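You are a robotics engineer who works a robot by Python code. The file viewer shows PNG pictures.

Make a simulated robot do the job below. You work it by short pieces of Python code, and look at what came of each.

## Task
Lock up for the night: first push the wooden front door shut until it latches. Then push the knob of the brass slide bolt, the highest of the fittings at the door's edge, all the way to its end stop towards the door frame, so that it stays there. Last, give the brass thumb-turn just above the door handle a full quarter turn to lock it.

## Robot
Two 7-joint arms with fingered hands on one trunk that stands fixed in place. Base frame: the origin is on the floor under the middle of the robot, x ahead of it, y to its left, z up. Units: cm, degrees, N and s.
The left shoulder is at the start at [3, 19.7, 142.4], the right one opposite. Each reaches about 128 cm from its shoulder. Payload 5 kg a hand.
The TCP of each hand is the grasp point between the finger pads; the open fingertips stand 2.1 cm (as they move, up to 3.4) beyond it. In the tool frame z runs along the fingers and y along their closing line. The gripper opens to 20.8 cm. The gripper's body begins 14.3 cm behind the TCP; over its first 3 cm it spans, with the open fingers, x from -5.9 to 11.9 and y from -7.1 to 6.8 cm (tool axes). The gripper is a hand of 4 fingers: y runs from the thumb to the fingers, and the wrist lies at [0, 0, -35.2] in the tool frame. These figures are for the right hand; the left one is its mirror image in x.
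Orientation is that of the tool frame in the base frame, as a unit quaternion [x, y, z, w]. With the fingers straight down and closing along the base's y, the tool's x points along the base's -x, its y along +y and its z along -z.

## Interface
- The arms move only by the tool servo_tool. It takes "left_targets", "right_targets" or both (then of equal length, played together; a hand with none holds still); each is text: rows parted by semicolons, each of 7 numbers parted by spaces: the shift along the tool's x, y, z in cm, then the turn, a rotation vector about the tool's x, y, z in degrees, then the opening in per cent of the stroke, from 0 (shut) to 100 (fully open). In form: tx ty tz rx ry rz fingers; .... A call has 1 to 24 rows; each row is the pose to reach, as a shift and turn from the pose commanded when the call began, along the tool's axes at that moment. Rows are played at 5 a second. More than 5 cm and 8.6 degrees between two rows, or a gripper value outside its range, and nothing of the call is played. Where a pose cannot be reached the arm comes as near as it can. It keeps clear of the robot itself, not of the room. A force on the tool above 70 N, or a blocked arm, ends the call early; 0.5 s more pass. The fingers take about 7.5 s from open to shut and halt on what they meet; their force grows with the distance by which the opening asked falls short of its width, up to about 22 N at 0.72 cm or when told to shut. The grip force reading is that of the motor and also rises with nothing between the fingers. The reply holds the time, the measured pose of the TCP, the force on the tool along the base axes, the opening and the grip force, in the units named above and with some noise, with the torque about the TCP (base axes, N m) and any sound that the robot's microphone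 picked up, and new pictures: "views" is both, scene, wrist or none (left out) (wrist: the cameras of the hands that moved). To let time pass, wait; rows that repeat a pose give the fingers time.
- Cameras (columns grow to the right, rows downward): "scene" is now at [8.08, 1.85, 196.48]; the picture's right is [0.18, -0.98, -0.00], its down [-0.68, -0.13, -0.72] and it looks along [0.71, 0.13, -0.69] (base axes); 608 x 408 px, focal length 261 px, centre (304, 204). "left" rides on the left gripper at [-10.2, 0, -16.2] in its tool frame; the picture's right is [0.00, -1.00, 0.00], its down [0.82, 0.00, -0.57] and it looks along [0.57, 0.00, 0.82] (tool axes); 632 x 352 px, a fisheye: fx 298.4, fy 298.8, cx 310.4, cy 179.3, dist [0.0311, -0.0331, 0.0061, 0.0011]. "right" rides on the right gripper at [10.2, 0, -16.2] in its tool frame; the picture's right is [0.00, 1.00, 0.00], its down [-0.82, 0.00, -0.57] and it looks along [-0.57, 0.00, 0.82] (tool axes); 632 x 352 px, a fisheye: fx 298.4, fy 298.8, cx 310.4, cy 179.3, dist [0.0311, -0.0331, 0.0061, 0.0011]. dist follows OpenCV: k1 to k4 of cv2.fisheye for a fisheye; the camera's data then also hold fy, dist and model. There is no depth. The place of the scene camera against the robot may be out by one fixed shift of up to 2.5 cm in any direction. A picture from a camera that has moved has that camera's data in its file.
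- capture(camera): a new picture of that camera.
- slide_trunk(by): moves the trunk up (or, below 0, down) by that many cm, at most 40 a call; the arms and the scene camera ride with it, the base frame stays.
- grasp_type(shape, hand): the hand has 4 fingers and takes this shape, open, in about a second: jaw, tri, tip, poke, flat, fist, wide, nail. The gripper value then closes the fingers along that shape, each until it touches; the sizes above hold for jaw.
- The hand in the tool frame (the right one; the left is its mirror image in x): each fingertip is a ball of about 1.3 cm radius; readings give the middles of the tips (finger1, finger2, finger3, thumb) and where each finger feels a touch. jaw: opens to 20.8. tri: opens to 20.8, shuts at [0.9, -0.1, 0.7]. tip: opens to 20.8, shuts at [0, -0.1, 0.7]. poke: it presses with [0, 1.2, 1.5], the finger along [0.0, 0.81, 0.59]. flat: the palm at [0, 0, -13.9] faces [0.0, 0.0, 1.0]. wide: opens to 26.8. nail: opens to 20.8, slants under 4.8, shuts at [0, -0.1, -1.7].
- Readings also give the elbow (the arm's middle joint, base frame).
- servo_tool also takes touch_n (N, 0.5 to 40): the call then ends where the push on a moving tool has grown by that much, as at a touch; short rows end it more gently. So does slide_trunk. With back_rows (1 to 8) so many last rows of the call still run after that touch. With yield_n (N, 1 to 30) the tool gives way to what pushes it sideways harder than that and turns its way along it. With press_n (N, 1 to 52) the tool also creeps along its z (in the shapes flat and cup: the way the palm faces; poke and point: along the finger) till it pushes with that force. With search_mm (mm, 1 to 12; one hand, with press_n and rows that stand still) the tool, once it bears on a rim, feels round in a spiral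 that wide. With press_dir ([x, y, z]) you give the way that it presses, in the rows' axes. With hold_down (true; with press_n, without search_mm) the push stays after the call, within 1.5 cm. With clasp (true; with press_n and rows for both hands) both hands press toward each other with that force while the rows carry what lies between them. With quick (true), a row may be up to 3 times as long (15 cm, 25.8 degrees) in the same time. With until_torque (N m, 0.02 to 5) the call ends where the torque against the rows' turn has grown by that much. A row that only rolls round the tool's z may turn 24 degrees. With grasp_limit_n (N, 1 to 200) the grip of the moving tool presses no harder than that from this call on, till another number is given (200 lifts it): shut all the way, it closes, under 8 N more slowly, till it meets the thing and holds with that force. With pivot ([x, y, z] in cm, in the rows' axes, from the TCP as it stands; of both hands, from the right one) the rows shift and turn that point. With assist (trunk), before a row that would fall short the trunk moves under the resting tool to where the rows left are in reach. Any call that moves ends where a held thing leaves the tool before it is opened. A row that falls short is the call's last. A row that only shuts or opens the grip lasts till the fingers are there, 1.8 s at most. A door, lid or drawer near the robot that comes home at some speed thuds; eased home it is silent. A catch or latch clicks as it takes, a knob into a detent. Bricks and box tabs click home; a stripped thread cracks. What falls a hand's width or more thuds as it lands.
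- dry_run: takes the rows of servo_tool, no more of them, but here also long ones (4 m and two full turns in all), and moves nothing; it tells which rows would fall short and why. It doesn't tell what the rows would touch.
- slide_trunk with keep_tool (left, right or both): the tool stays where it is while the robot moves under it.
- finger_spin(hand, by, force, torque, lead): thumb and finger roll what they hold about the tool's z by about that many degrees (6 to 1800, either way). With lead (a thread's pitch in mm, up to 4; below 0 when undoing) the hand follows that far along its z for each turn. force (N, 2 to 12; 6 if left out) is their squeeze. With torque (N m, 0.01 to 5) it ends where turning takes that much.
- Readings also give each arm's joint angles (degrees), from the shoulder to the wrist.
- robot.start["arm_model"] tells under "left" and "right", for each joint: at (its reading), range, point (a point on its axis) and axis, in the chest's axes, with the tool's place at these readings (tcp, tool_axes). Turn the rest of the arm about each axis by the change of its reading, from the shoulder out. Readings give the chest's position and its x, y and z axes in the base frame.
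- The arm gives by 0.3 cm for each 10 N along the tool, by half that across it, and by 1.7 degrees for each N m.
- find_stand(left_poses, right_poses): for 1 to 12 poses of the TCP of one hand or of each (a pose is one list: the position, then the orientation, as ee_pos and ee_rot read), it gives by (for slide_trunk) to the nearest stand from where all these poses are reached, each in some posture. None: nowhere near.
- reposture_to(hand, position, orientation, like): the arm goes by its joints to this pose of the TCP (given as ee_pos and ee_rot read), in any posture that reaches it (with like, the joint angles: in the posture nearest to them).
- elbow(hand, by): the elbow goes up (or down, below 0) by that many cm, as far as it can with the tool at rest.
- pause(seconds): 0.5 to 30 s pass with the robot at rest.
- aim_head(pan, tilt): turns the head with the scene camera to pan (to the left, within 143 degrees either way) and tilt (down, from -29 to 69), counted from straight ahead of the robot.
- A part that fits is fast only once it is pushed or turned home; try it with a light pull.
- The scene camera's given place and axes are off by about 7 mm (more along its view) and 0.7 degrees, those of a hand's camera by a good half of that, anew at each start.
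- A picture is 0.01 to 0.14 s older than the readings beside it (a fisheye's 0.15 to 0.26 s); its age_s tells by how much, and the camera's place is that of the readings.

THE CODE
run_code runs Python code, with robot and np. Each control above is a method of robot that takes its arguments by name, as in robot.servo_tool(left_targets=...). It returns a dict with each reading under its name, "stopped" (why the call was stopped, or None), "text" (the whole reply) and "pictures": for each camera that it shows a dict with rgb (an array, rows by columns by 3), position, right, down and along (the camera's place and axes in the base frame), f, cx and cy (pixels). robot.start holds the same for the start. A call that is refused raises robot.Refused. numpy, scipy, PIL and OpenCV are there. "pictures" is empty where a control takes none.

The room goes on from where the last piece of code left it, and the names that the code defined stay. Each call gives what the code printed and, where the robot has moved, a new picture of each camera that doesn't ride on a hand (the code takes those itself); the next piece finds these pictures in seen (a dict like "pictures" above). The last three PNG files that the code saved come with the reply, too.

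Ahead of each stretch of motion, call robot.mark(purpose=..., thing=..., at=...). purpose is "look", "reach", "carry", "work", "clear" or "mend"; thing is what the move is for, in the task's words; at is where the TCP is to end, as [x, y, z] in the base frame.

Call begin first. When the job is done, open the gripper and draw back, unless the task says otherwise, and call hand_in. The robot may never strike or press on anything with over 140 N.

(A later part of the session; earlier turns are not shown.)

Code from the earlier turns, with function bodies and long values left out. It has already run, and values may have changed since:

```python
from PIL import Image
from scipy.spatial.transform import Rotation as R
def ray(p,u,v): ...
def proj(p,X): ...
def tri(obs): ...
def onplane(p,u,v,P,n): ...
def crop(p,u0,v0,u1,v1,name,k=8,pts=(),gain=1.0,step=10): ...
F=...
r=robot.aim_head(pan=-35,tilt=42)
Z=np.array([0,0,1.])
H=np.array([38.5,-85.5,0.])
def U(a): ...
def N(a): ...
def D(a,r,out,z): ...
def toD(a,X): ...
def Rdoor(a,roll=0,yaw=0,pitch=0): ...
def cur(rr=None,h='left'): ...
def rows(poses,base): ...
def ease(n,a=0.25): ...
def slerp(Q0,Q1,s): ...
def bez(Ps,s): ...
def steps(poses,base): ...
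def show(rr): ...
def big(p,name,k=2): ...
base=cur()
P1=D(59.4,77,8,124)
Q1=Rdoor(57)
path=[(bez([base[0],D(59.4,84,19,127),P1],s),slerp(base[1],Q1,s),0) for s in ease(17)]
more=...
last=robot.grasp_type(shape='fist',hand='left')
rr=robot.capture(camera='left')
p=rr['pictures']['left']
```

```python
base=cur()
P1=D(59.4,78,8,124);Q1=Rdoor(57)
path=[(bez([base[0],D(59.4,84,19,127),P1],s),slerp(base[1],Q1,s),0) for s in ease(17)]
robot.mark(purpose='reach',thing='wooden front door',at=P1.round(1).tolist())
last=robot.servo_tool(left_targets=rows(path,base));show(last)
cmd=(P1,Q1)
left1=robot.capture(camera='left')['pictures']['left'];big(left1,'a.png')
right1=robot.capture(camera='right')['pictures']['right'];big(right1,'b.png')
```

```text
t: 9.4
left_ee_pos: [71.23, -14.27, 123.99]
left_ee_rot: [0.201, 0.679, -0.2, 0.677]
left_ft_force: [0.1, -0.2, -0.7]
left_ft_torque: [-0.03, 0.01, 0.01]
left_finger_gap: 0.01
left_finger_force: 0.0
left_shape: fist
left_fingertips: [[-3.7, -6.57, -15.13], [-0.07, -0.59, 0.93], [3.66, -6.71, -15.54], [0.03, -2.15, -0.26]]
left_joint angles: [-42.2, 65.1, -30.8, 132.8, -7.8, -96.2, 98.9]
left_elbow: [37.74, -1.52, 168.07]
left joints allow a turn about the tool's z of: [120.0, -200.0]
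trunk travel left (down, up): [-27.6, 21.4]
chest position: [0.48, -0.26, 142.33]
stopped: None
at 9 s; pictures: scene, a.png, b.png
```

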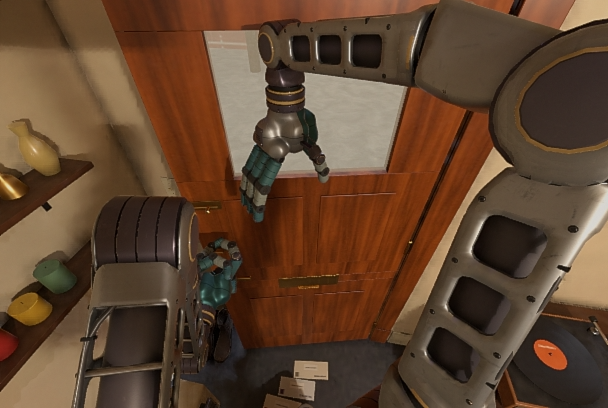

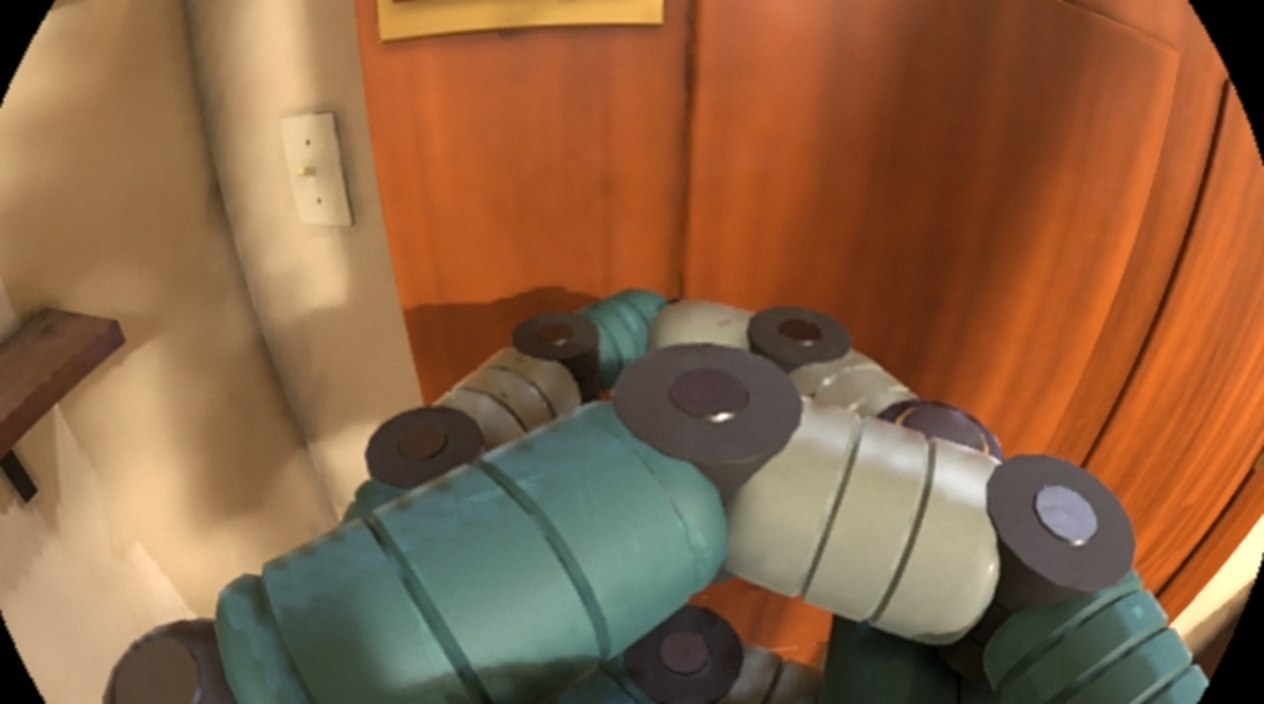

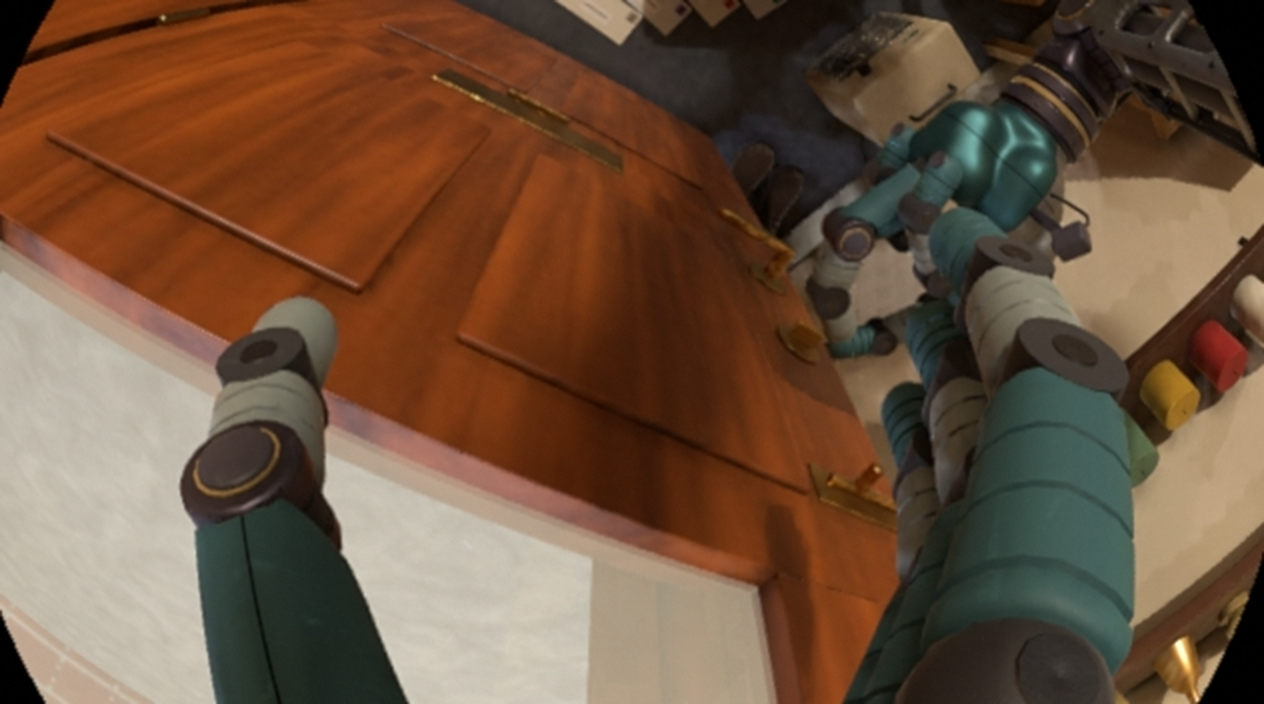

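```python
def pushpose(d):
    # d: distance travelled from the pre-push point
    if d<5.8: a=59.4;out=8-d
    else: a=59.4-np.degrees((d-5.8)/78);out=2.2
    return D(a,78,out,124),Rdoor(57-12.5*min(d,26.1)/26.1),0
path=[pushpose(22*s) for s in ease(24,0.3)]
robot.mark(purpose='work',thing='wooden front door',at=pushpose(26.1)[0].round(1).tolist())
last=robot.servo_tool(left_targets=rows(path,cmd));show(last)
cmd=path[-1][:2]
left2=robot.capture(camera='left')['pictures']['left'];big(left2,'a.png')
right2=robot.capture(camera='right')['pictures']['right'];big(right2,'b.png')
```

```text
t: 14.7
left_ee_pos: [89.45, -26.37, 124.04]
left_ee_rot: [0.262, 0.659, -0.26, 0.655]
left_ft_force: [0.2, 0.6, -0.6]
left_ft_torque: [-0.01, -0.01, 0.0]
left_finger_gap: 0.01
left_finger_force: 0.1
left_shape: fist
left_fingertips: [[-3.7, -6.57, -15.13], [-0.01, -0.68, 0.95], [3.66, -6.71, -15.54], [-0.02, -2.33, -0.33]]
left_joint angles: [-37.9, 71.2, -32.2, 98.4, -20.8, -73.0, 109.1]
left_elbow: [41.28, -1.24, 162.74]
left joints allow a turn about the tool's z of: [340.0, -220.0]
trunk travel left (down, up): [-27.6, 21.4]
chest position: [0.48, -0.34, 142.21]
stopped: None
at 15 s; pictures: scene, a.png, b.png
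```

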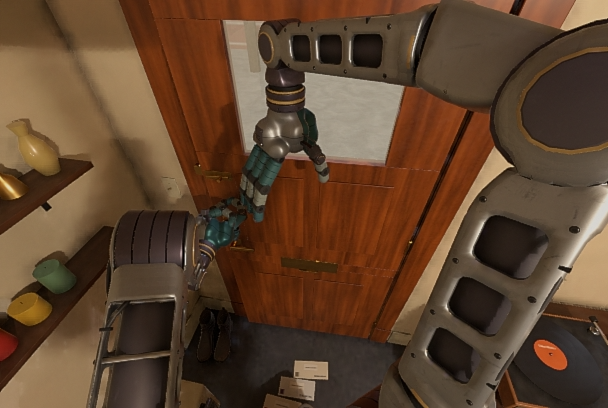

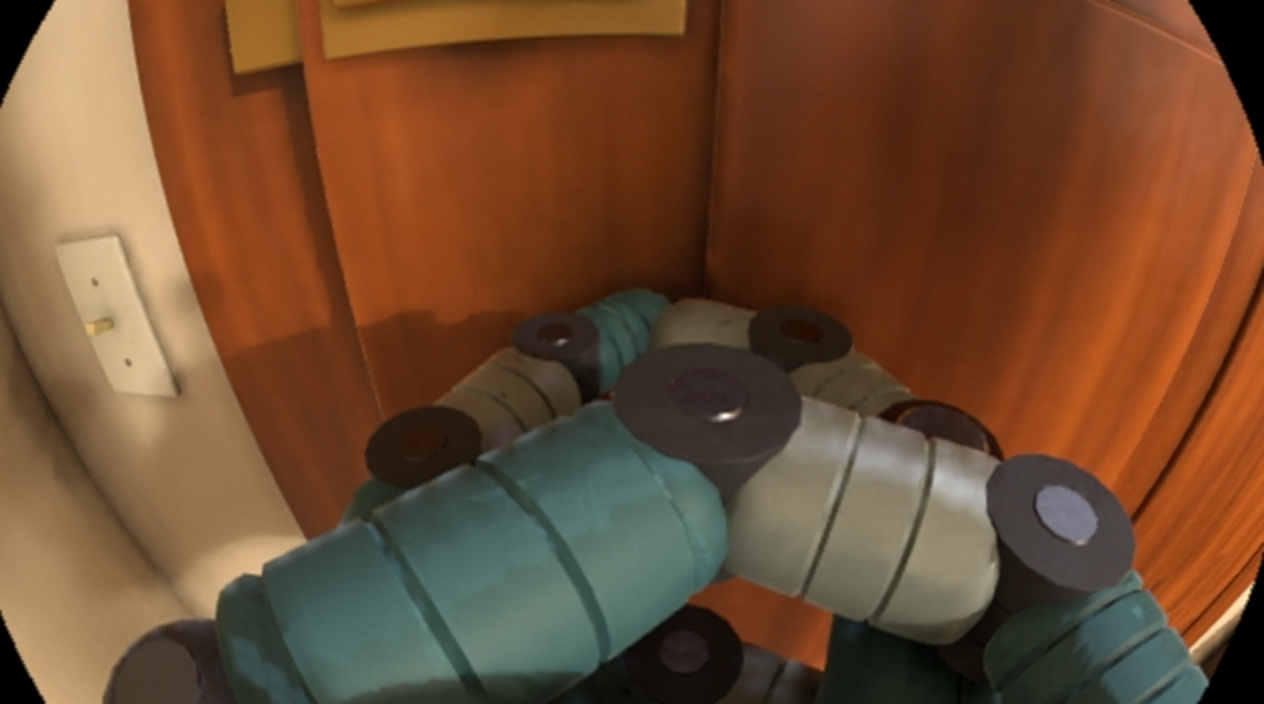

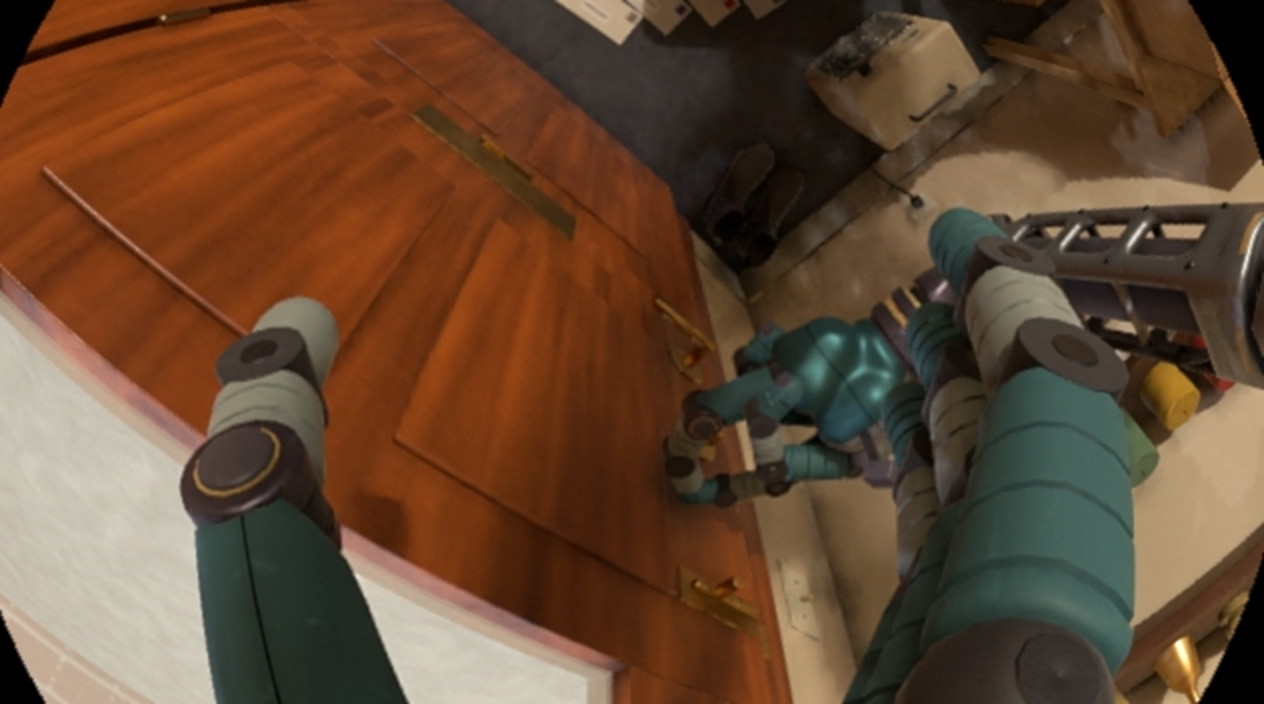

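```python
path=[pushpose(22+0.4*i) for i in range(1,19)]
robot.mark(purpose='work',thing='wooden front door',at=pushpose(26.6)[0].round(1).tolist())
last=robot.servo_tool(left_targets=rows(path,cmd),touch_n=25);show(last)
print(toD(44.5,cur()[0]))
left3=robot.capture(camera='left')['pictures']['left'];big(left3,'a.png')
right3=robot.capture(camera='right')['pictures']['right'];crop(right3,310,200,430,345,'b.png',7,gain=1.5)
```

```text
t: 17.8
left_ee_pos: [92.35, -28.49, 123.69]
left_ee_rot: [0.275, 0.651, -0.275, 0.652]
left_ft_force: [-3.9, 6.2, -1.3]
left_ft_torque: [-0.04, -0.01, -0.08]
left_finger_gap: 0.01
left_finger_force: 0.1
left_shape: fist
left_fingertips: [[-3.7, -6.57, -15.13], [0.07, -0.77, 0.81], [3.66, -6.71, -15.54], [0.05, -2.34, -0.42]]
left_joint angles: [-36.0, 73.5, -31.8, 90.9, -24.0, -69.9, 111.7]
left_elbow: [42.36, -1.14, 160.77]
left joints allow a turn about the tool's z of: [340.0, -230.0]
trunk travel left (down, up): [-27.6, 21.4]
chest position: [0.56, -0.25, 142.26]
heard: click, thud
stopped in row 13 (left hand): the force on the tool changed by as much as was asked; the commanded pose now lies on the row's line, as far along as the tool got
stopped: stopped in row 13 (left hand): the force on the tool changed by as much as was asked; the commanded pose now lies on the row's line, as far along as the tool got
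[ 78.36737384   2.91844422 123.69      ]
at 18 s; pictures: scene, a.png, b.png
```

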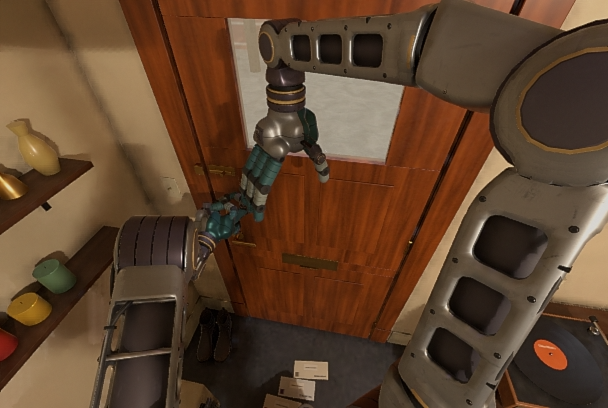

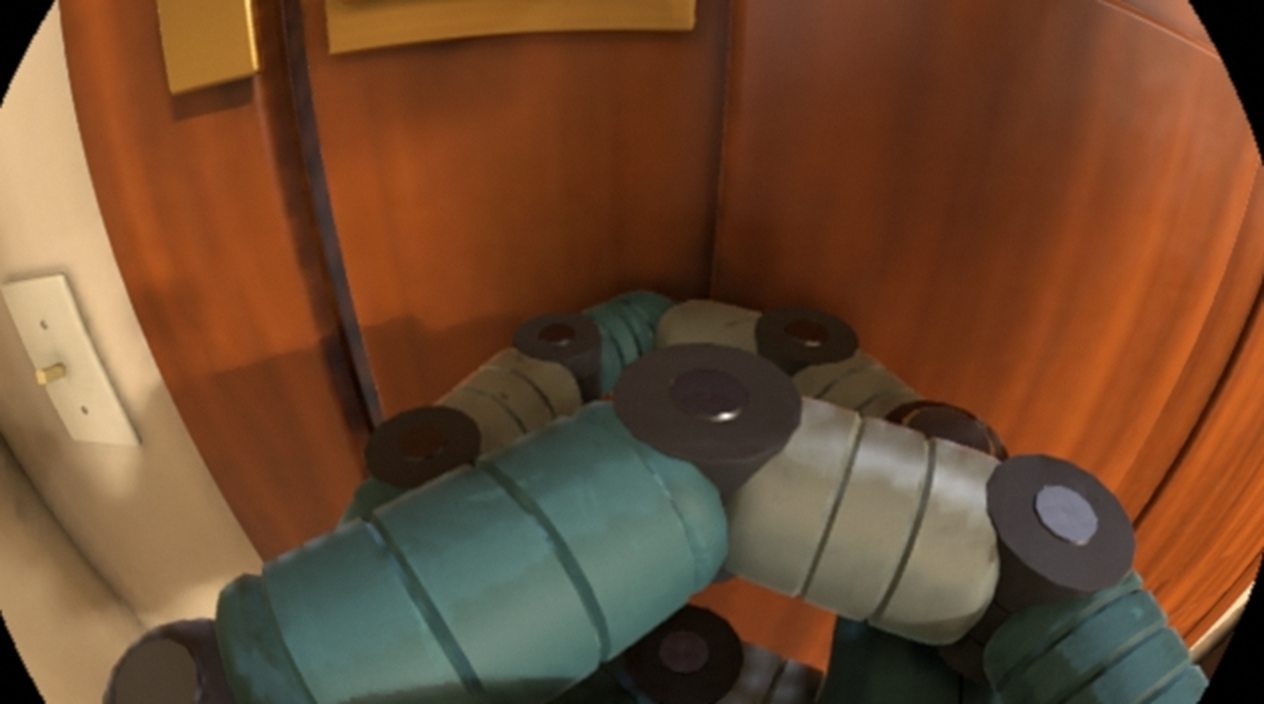

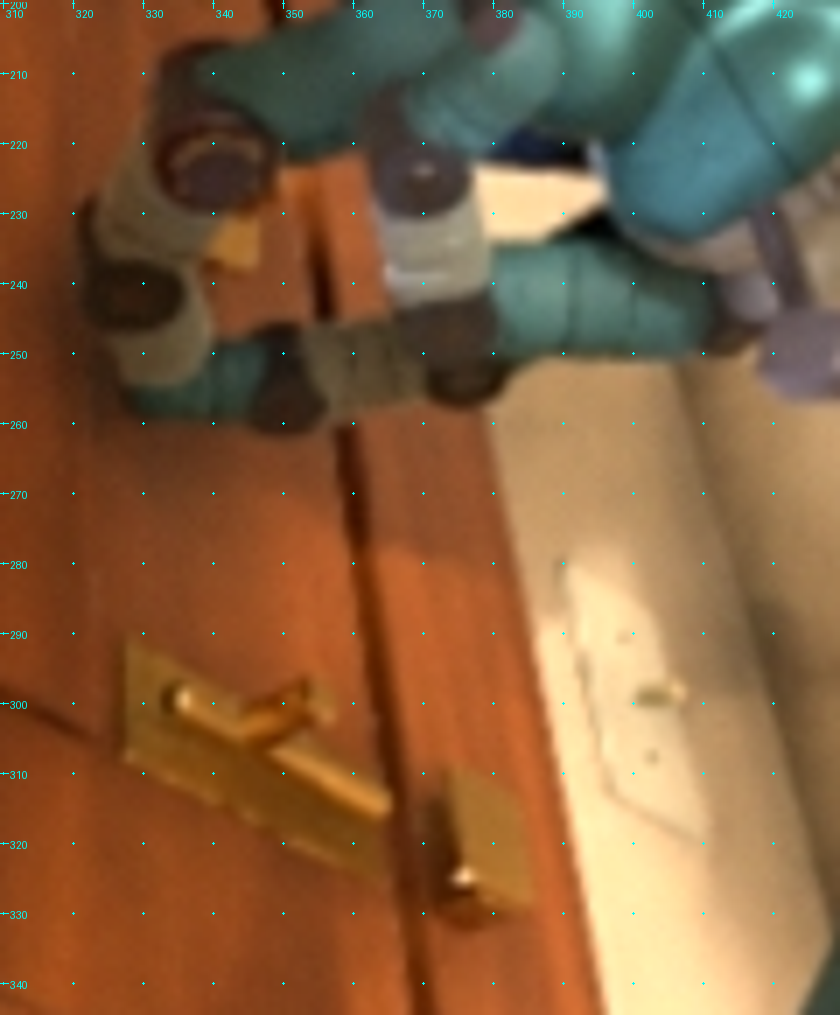

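```python
A=44.5
scene3=seen['scene']
np.set_printoptions(suppress=True,precision=2)
def pl(p,u,v,out): return toD(A,onplane(p,u,v,D(A,0,out,0),N(A)))
for n,o in {'plate_br':[(left3,347,14.5),(right3,327.5,290.5)],'plate_bl':[(left3,165,26.5),(right3,363,309)],'keeper_br':[(left3,129,36.5),(right3,373.5,308.8)],'keeper_bl':[(left3,85,46.5),(right3,383,313)],'switch':[(left3,21,189),(right3,406.5,298)]}.items():
    X,e=tri(o);print(n,toD(A,X),e)
print('left on plane',pl(left3,347,14.5,1.1),pl(left3,165,26.5,1.1))
print('right on plane',pl(right3,327.5,290.5,1.1),pl(right3,327,307.5,1.1),pl(right3,364.5,326,1.1))
for out in (4,4.5,5): print('knob',pl(right3,355,299.5,out))
print('knob base',pl(right3,346,304,2.2),'rod',pl(right3,334,299,1.9),pl(right3,365,314,1.9))
crop(scene3,180,150,260,260,'a.png',9,gain=2.0)
```

```text
plate_br [ 76.46   0.63 133.34] [0.33, 0.33]
plate_bl [ 87.8    0.37 133.07] [0.15, 0.15]
keeper_br [ 89.81   1.71 132.92] [0.12, 0.12]
keeper_bl [ 93.36   1.91 132.89] [0.03, 0.03]
switch [115.2   -1.5  118.28] [0.06, 0.06]
left on plane [ 76.31   1.1  133.1 ] [ 87.32   1.1  133.01]
right on plane [ 76.08   1.1  134.13] [ 75.73   1.1  137.94] [ 86.63   1.1  137.97]
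knob [ 80.3    4.   135.67]
knob [ 79.58   4.5  136.21]
knob [ 78.87   5.   136.74]
knob base [ 79.83   2.2  136.01] rod [ 76.82   1.9  136.05] [ 86.15   1.9  135.71]
at 18 s; pictures: a.png
```

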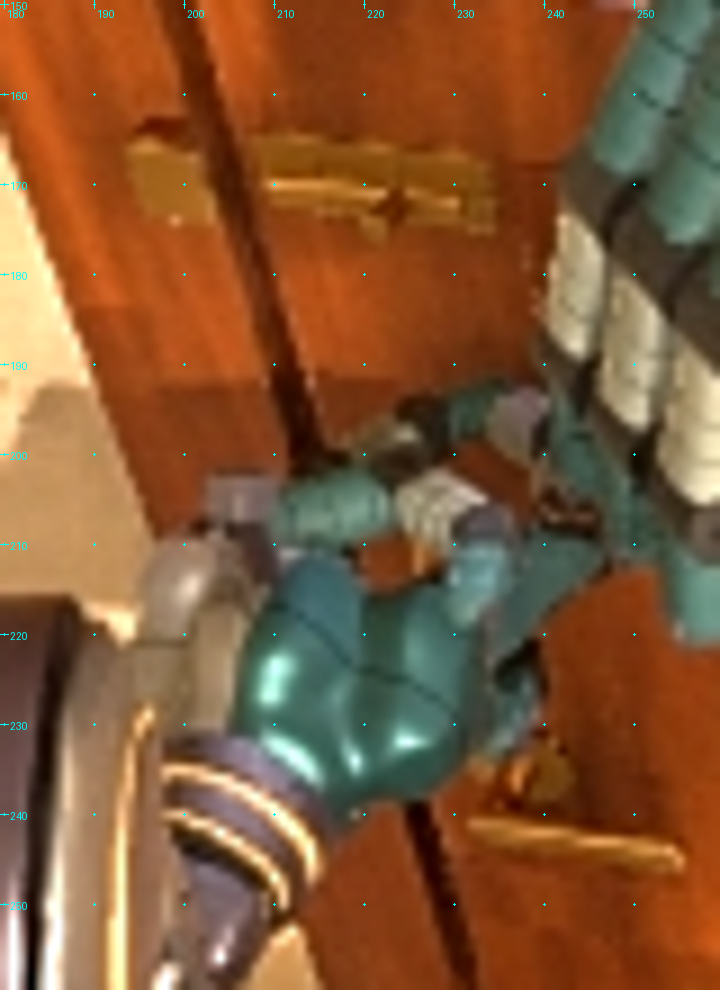

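```python
cmd=pushpose(25.4)[:2]
P2=D(A,76.3,10,135.2);Q2=Rdoor(A)
path=[(bez([cmd[0],D(A,77.5,11,124.5),P2],s),slerp(cmd[1],Q2,s),0) for s in ease(8)]
print(steps(path,cmd))
robot.mark(purpose='reach',thing='knob of the brass slide bolt',at=P2.round(1).tolist())
last=robot.servo_tool(left_targets=rows(path,cmd));show(last)
if not last['stopped']:
    last=robot.grasp_type(shape='poke',hand='left');show(last)
print(toD(A,cur()[0]))
left4=robot.capture(camera='left')['pictures']['left'];big(left4,'a.png')
right4=robot.capture(camera='right')['pictures']['right'];crop(right4,310,200,430,345,'b.png',7,gain=1.5)
```

```text
(np.float64(2.77), np.float64(0.06))
t: 20.0
left_ee_pos: [86.22, -24.66, 135.25]
left_ee_rot: [0.275, 0.654, -0.273, 0.65]
left_ft_force: [-0.3, 0.0, 0.6]
left_ft_torque: [-0.01, -0.02, -0.02]
left_finger_gap: 0.01
left_finger_force: 0.1
left_shape: fist
left_fingertips: [[-3.7, -6.57, -15.13], [0.07, -0.77, 0.81], [3.66, -6.71, -15.54], [0.05, -2.34, -0.42]]
left_joint angles: [-42.4, 58.2, -35.2, 107.5, -27.5, -70.1, 111.6]
left_elbow: [36.17, 2.15, 172.55]
left joints allow a turn about the tool's z of: [350.0, -240.0]
trunk travel left (down, up): [-27.6, 21.4]
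chest position: [0.58, -0.28, 142.28]
stopped: None
t: 21.6
left_ee_pos: [86.02, -24.78, 135.2]
left_ee_rot: [0.275, 0.653, -0.274, 0.65]
left_ft_force: [0.0, -0.3, 0.3]
left_ft_torque: [-0.03, 0.0, 0.0]
left_finger_gap: 0.01
left_finger_force: 0.1
left_shape: poke
left_fingertips: [[-3.69, 1.63, -5.07], [0.0, 2.31, -4.59], [3.64, 1.62, -5.09], [0.01, -0.49, 0.34]]
left_joint angles: [-42.4, 58.2, -35.2, 107.6, -27.4, -70.1, 111.5]
left_elbow: [36.17, 2.15, 172.55]
trunk travel left (down, up): [-27.6, 21.4]
chest position: [0.56, -0.27, 142.28]
stopped: None
[ 76.45  10.   135.2 ]
at 22 s; pictures: scene, a.png, b.png
```

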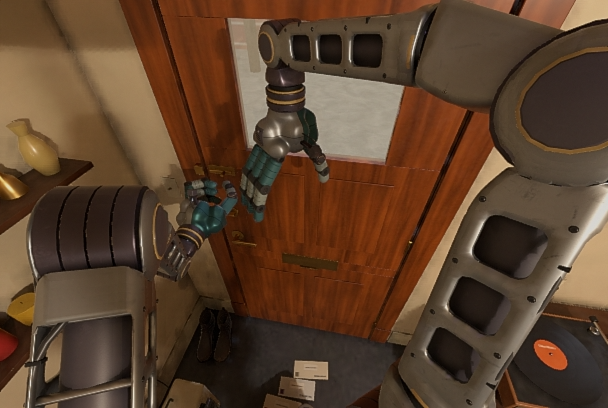

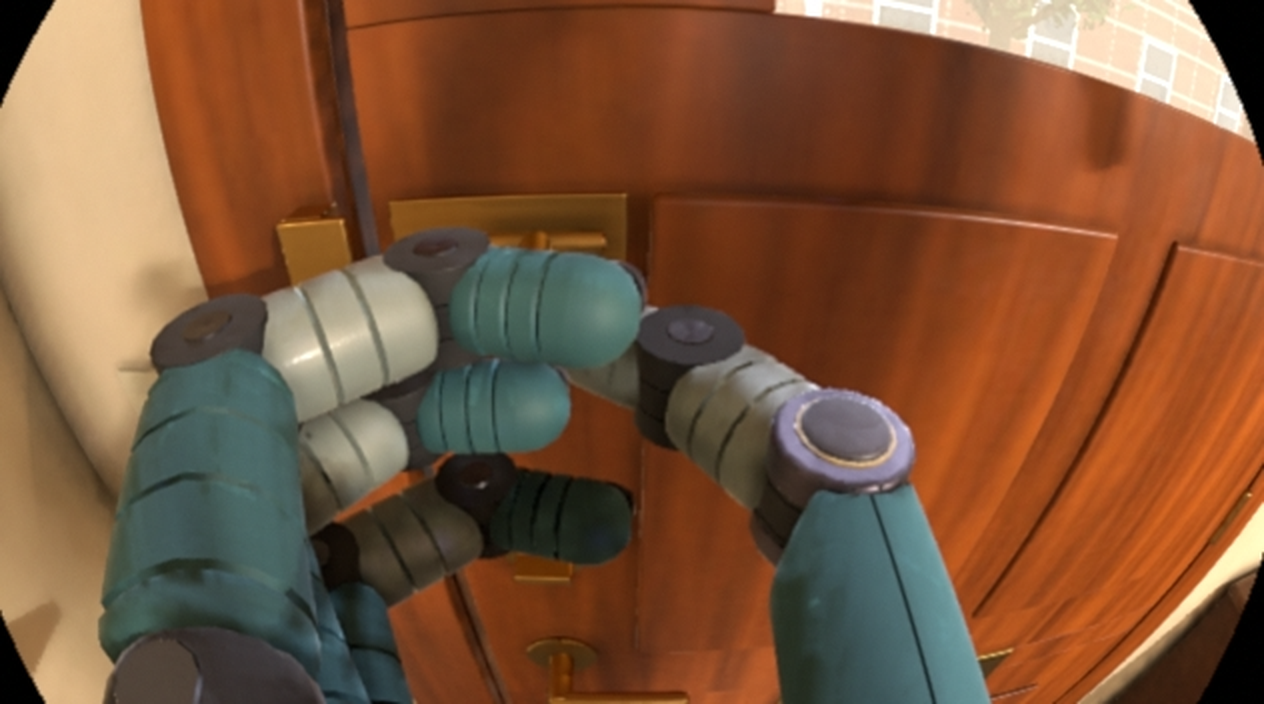

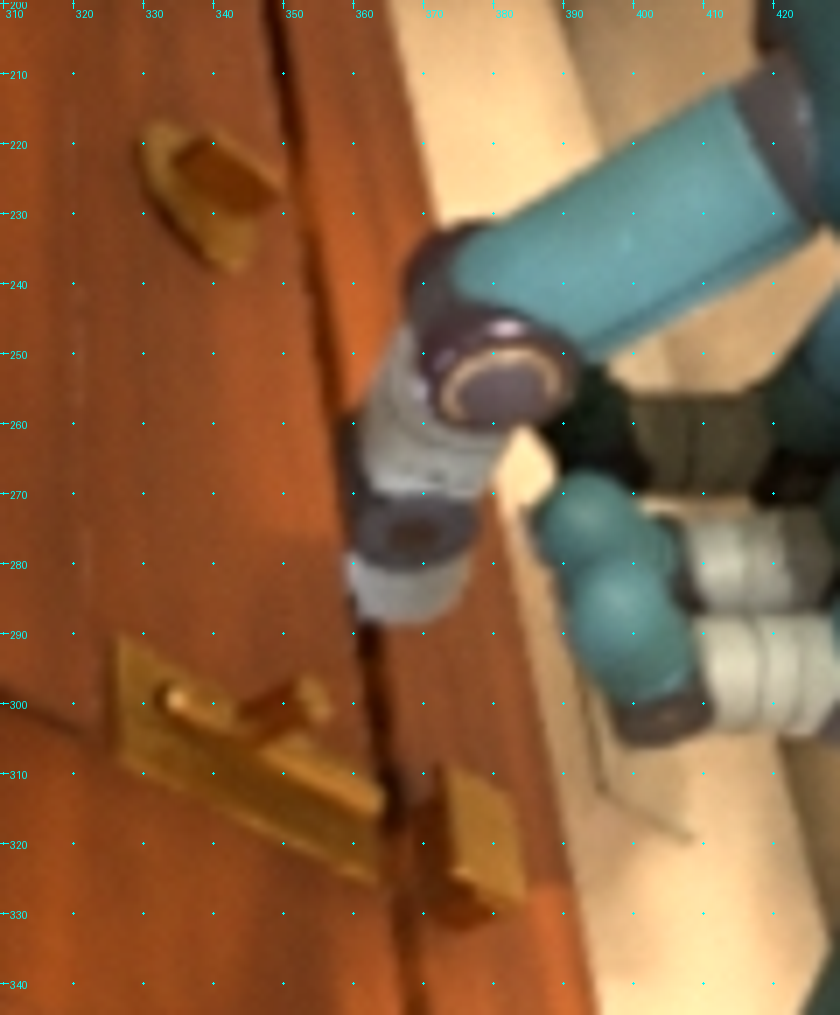

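```python
P,Q=cur()
tp=[P+Q.apply(v) for v in ([0,-.49,.34],[0,1.2,1.5],[0,.12,.77])]
crop(left4,130,85,340,200,'a.png',6,pts=tp+[D(A,80.3,2,135.2),D(A,80.3,4.2,135.2)],gain=1.3)
crop(left4,235,265,355,352,'b.png',8,gain=1.3)
crop(right4,315,205,400,335,'c.png',8,pts=tp+[D(A,80.3,2,135.2),D(A,80.3,4.2,135.2)]+[P+Q.apply(v) for v in last['left_fingertips'][:3]],gain=1.5)
```

```text
at 22 s; pictures: a.png, b.png, c.png
```

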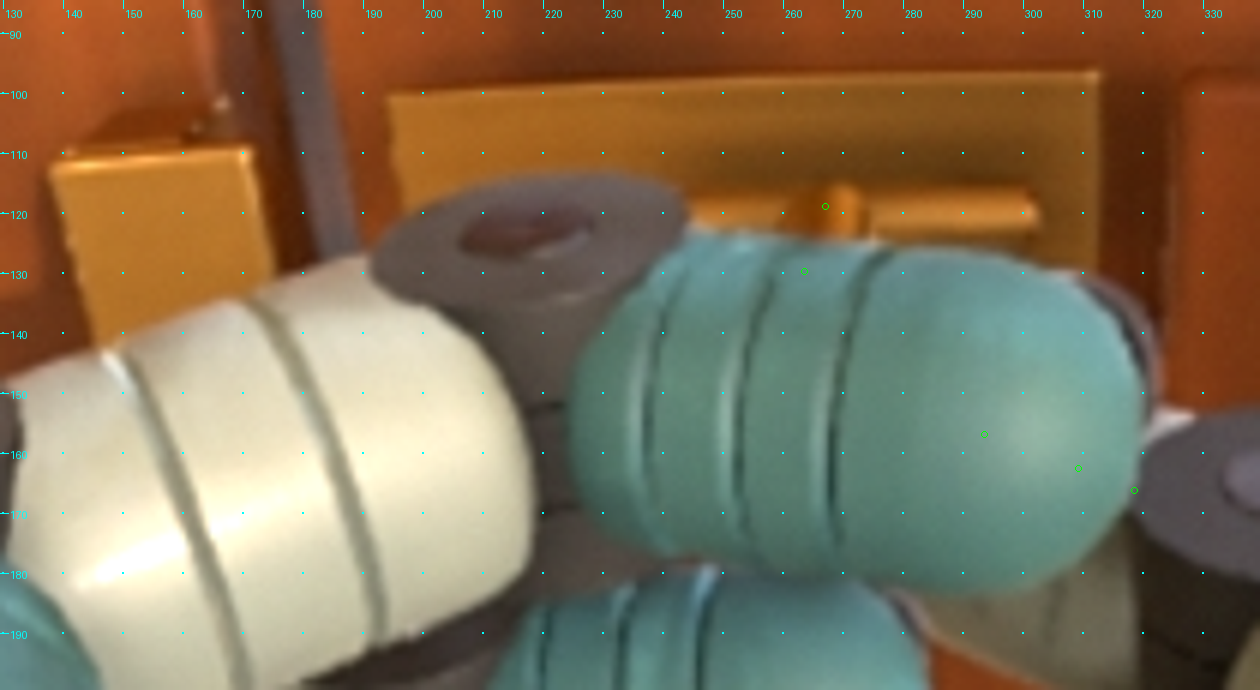

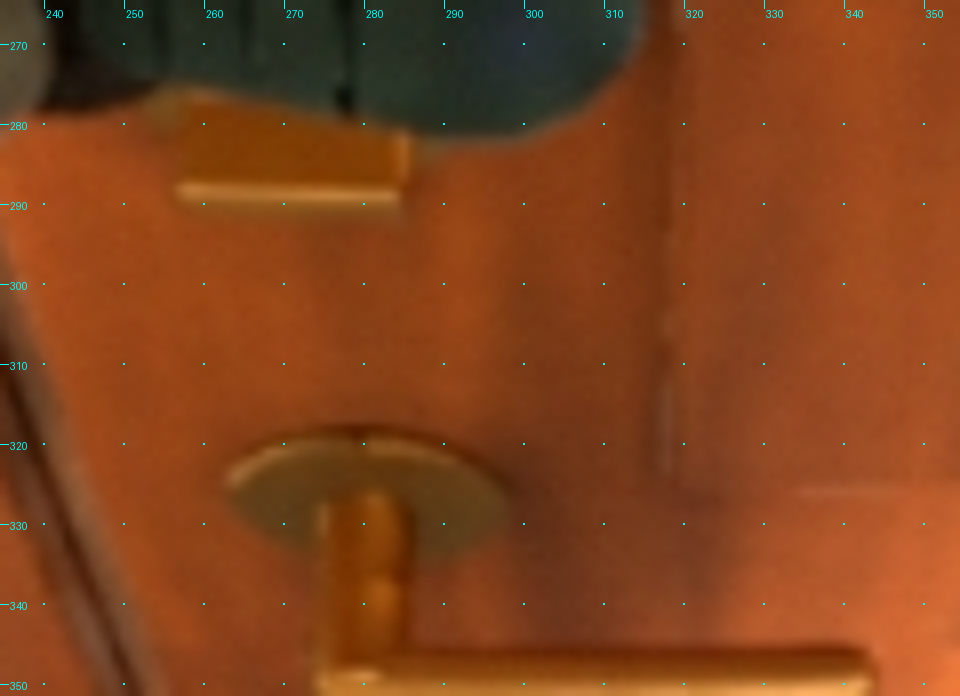

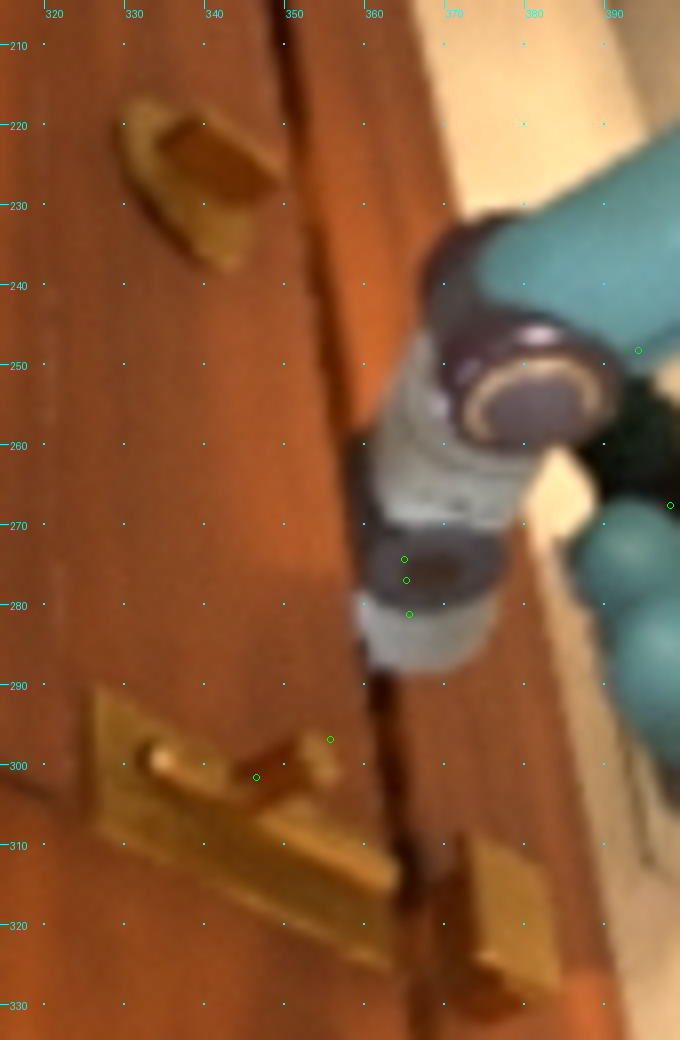

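```python
for out in (0,0.3,.6,1.0):
    print(out,'bottom',pl(left3,347,14.5,out),pl(left3,165,26.5,out),'top',pl(left4,312.5,96.5,out),pl(left4,194.3,100.3,out),'rod',pl(left4,302,120,out+.7),pl(left4,267.5,120,out+.9))
def adj(p,du,dv):
    q=dict(p);q['cx']=p['cx']+du;q['cy']=p['cy']+dv;return q
for du,dv in [(0,0),(2,3.5)]:
    rr=adj(right4,du,dv)
    for n,o in {'plate_tr':[(left4,312.5,96.5),(rr,326.5,308)],'plate_tl':[(left4,194.3,100.3),(rr,364,326)],'plate_br':[(left3,347,14.5),(rr,326.7,290.3)],'keeper_tr':[(left4,171,109.5),(rr,375,324.5)],'rod_end':[(left4,301,120),(rr,334,299.5)],
    'turn_r':[(left4,284.5,289),(rr,338.5,219)],'turn_l':[(left4,256.5,288),(rr,349,227.3)]}.items():
        X,e=tri(o);print(n,toD(A,X),e)
    print('knob tip',toD(A,onplane(rr,354.5,299.5,[0,0,135.3],Z)))
    print('turn base',toD(A,onplane(rr,334,223,[0,0,114],Z)),toD(A,onplane(rr,344.5,231,[0,0,114],Z)))
```

```text
0 bottom [ 76.18   0.   133.04] [ 87.86   0.   132.94] top [ 76.32  -0.   136.55] [ 87.59  -0.   136.51] rod [ 77.28   0.7  134.5 ] [ 80.44   0.9  134.61]
0.3 bottom [ 76.22   0.3  133.06] [ 87.71   0.3  132.96] top [ 76.32   0.3  136.65] [ 87.46   0.3  136.62] rod [ 77.27   1.   134.63] [ 80.39   1.2  134.74]
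0.6 bottom [ 76.25   0.6  133.08] [ 87.57   0.6  132.98] top [ 76.33   0.6  136.76] [ 87.34   0.6  136.72] rod [ 77.26   1.3  134.77] [ 80.35   1.5  134.88]
1.0 bottom [ 76.3   1.  133.1] [ 87.37   1.   133.  ] top [ 76.33   1.   136.9 ] [ 87.17   1.   136.86] rod [ 77.25   1.7  134.94] [ 80.28   1.9  135.05]
plate_tr [ 76.47   0.28 136.99] [0.35, 0.35]
plate_tl [ 87.64   0.21 136.9 ] [0.34, 0.34]
plate_br [ 76.41   0.46 133.3 ] [0.29, 0.29]
keeper_tr [ 89.52   1.68 136.62] [0.28, 0.28]
rod_end [ 77.49   1.31 135.15] [0.38, 0.38]
turn_r [ 79.97   2.72 112.  ] [0.6, 0.6]
turn_l [ 83.74   2.84 112.21] [0.62, 0.62]
knob tip [ 80.69   3.58 135.3 ]
turn base [ 79.04   1.55 114.  ] [ 82.84   1.56 114.  ]
plate_tr [ 76.33  -0.03 136.56] [0.02, 0.02]
plate_tl [ 87.59  -0.06 136.43] [0.07, 0.07]
plate_br [ 76.17   0.37 132.99] [0.09, 0.09]
keeper_tr [ 89.47   1.44 136.15] [0.13, 0.13]
rod_end [ 77.38   0.97 134.66] [0.04, 0.04]
turn_r [ 80.09   1.95 110.37] [0.34, 0.34]
turn_l [ 84.05   1.97 110.43] [0.34, 0.34]
knob tip [ 79.45   4.09 135.3 ]
turn base [ 77.87   1.97 114.  ] [ 81.6   2.  114. ]
at 22 s; pictures: none, as the robot has not moved
```

```python
cmd=(cur()[0],Rdoor(A))
P3=D(A,77.8,4.1,134.9)
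path=[(bez([cmd[0],D(A,76.8,5,134.9),P3],s),Rdoor(A),0) for s in ease(9,0.2)]
robot.mark(purpose='reach',thing='knob of the brass slide bolt',at=P3.round(1).tolist())
last=robot.servo_tool(left_targets=rows(path,cmd),touch_n=5);show(last)
print(toD(A,cur()[0]))
left5=robot.capture(camera='left')['pictures']['left'];big(left5,'a.png')
right5=robot.capture(camera='right')['pictures']['right'];crop(right5,310,250,400,340,'b.png',10,gain=1.7)
```

```text
t: 24.9
left_ee_pos: [90.71, -28.13, 134.9]
left_ee_rot: [0.274, 0.654, -0.273, 0.651]
left_ft_force: [-1.5, 1.7, 0.6]
left_ft_torque: [-0.01, -0.03, 0.0]
left_finger_gap: 0.01
left_finger_force: 0.0
left_shape: poke
left_fingertips: [[-3.68, 1.74, -5.35], [-0.04, 1.78, -5.33], [3.69, 1.74, -5.28], [0.02, 0.0, 0.47]]
left_touch: [-, -, -, [-0.09, 0.58, 2.29]]
left_joint angles: [-41.3, 62.2, -34.1, 98.3, -26.9, -65.3, 114.1]
left_elbow: [37.6, 0.78, 169.61]
left joints allow a turn about the tool's z of: [350.0, -240.0]
trunk travel left (down, up): [-27.7, 21.3]
chest position: [0.55, -0.3, 142.26]
stopped in row 9 (left hand): the force on the tool changed by as much as was asked; the commanded pose now lies on the row's line, as far along as the tool got
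stopped: stopped in row 9 (left hand): the force on the tool changed by as much as was asked; the commanded pose now lies on the row's line, as far along as the tool got
[ 77.45   4.32 134.9 ]
at 25 s; pictures: scene, a.png, b.png
```

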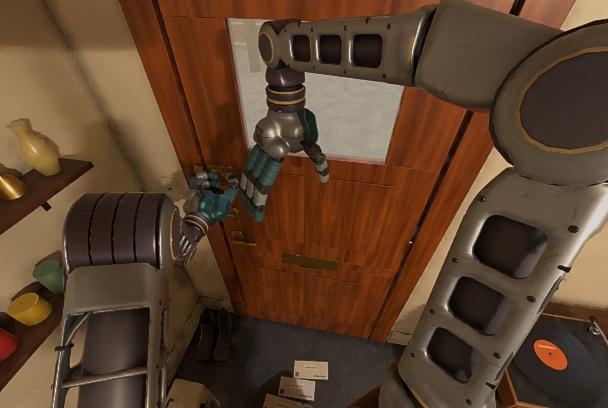

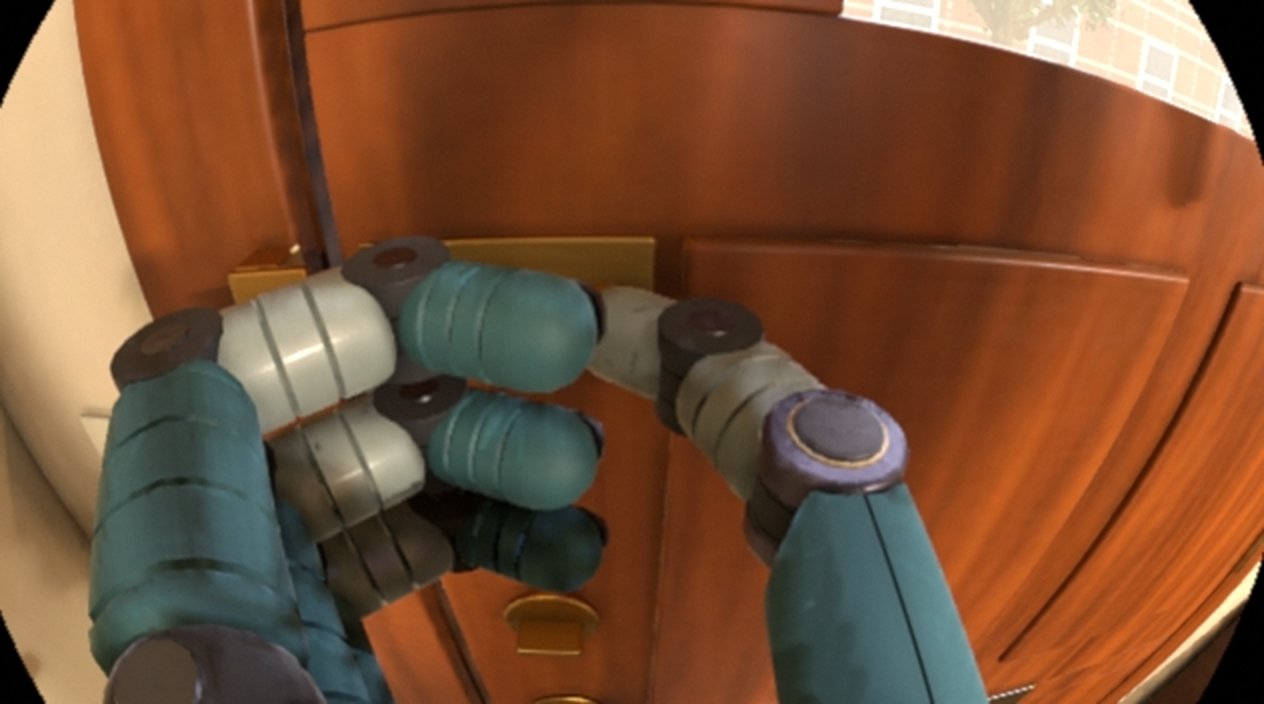

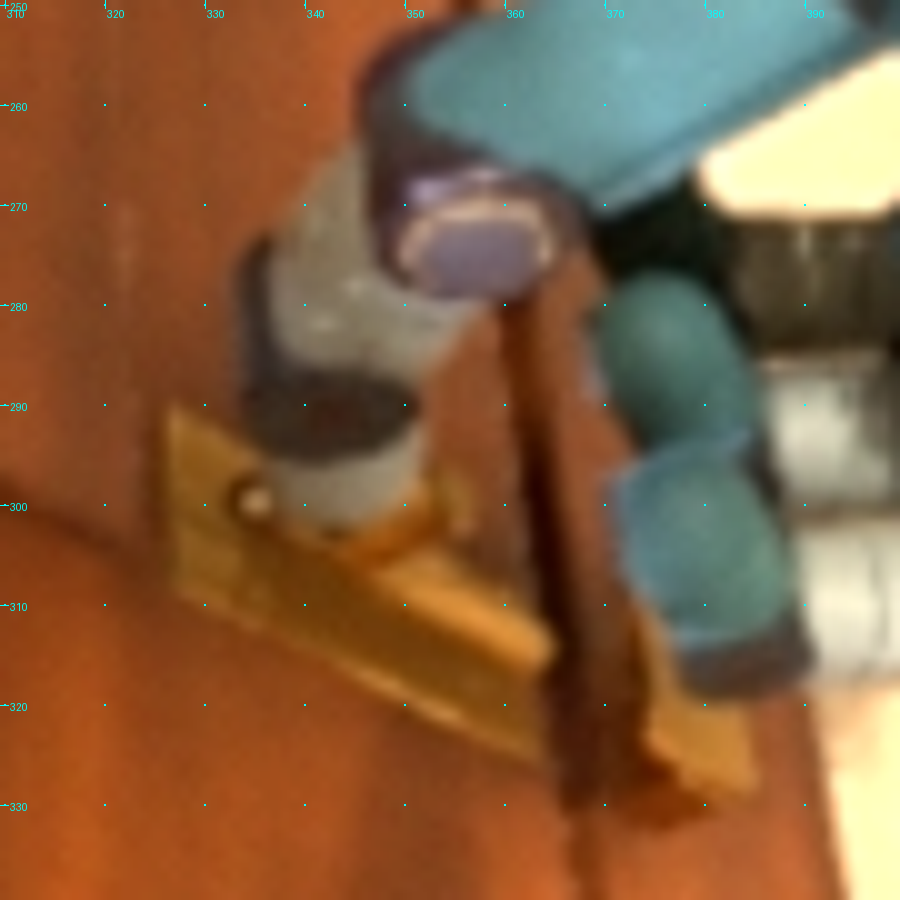

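```python
cmd=(cur()[0],Rdoor(A))
path=[(D(A,77.45+0.3*i,4.32+min(i,2)*0.1,134.9+min(i,2)*.04),Rdoor(A),0) for i in range(1,23)]
robot.mark(purpose='work',thing='knob of the brass slide bolt',at=D(A,82,4.5,135).round(1).tolist())
last=robot.servo_tool(left_targets=rows(path,cmd),touch_n=20);show(last)
print(toD(A,cur()[0]),cur()[1].inv().apply(last['left_ft_force']))
left6=robot.capture(camera='left')['pictures']['left'];big(left6,'a.png')
right6=robot.capture(camera='right')['pictures']['right'];crop(right6,310,250,400,340,'b.png',10,gain=1.7)
```

```text
t: 29.3
left_ee_pos: [93.48, -25.1, 134.89]
left_ee_rot: [0.281, 0.651, -0.279, 0.647]
left_ft_force: [-7.8, -4.5, 0.1]
left_ft_torque: [0.03, 0.04, -0.06]
left_finger_gap: 0.01
left_finger_force: 0.0
left_shape: poke
left_fingertips: [[-3.68, 1.74, -5.35], [-0.04, 1.78, -5.33], [3.69, 1.74, -5.28], [-0.05, -0.1, 0.66]]
left_touch: [-, -, -, [-0.19, 1.1, 1.09]]
left_joint angles: [-36.6, 62.1, -33.9, 94.4, -32.6, -65.0, 116.9]
left_elbow: [39.8, 3.52, 168.67]
left joints allow a turn about the tool's z of: [350.0, -250.0]
trunk travel left (down, up): [-27.7, 21.3]
chest position: [0.43, -0.17, 142.27]
stopped in row 20 (left hand): the force on the tool changed by as much as was asked; the commanded pose now lies on the row's line, as far along as the tool got
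stopped: stopped in row 20 (left hand): the force on the tool changed by as much as was asked; the commanded pose now lies on the row's line, as far along as the tool got
[ 81.55   4.54 134.89] [-0.09 -8.76 -2.08]
at 29 s; pictures: scene, a.png, b.png
```

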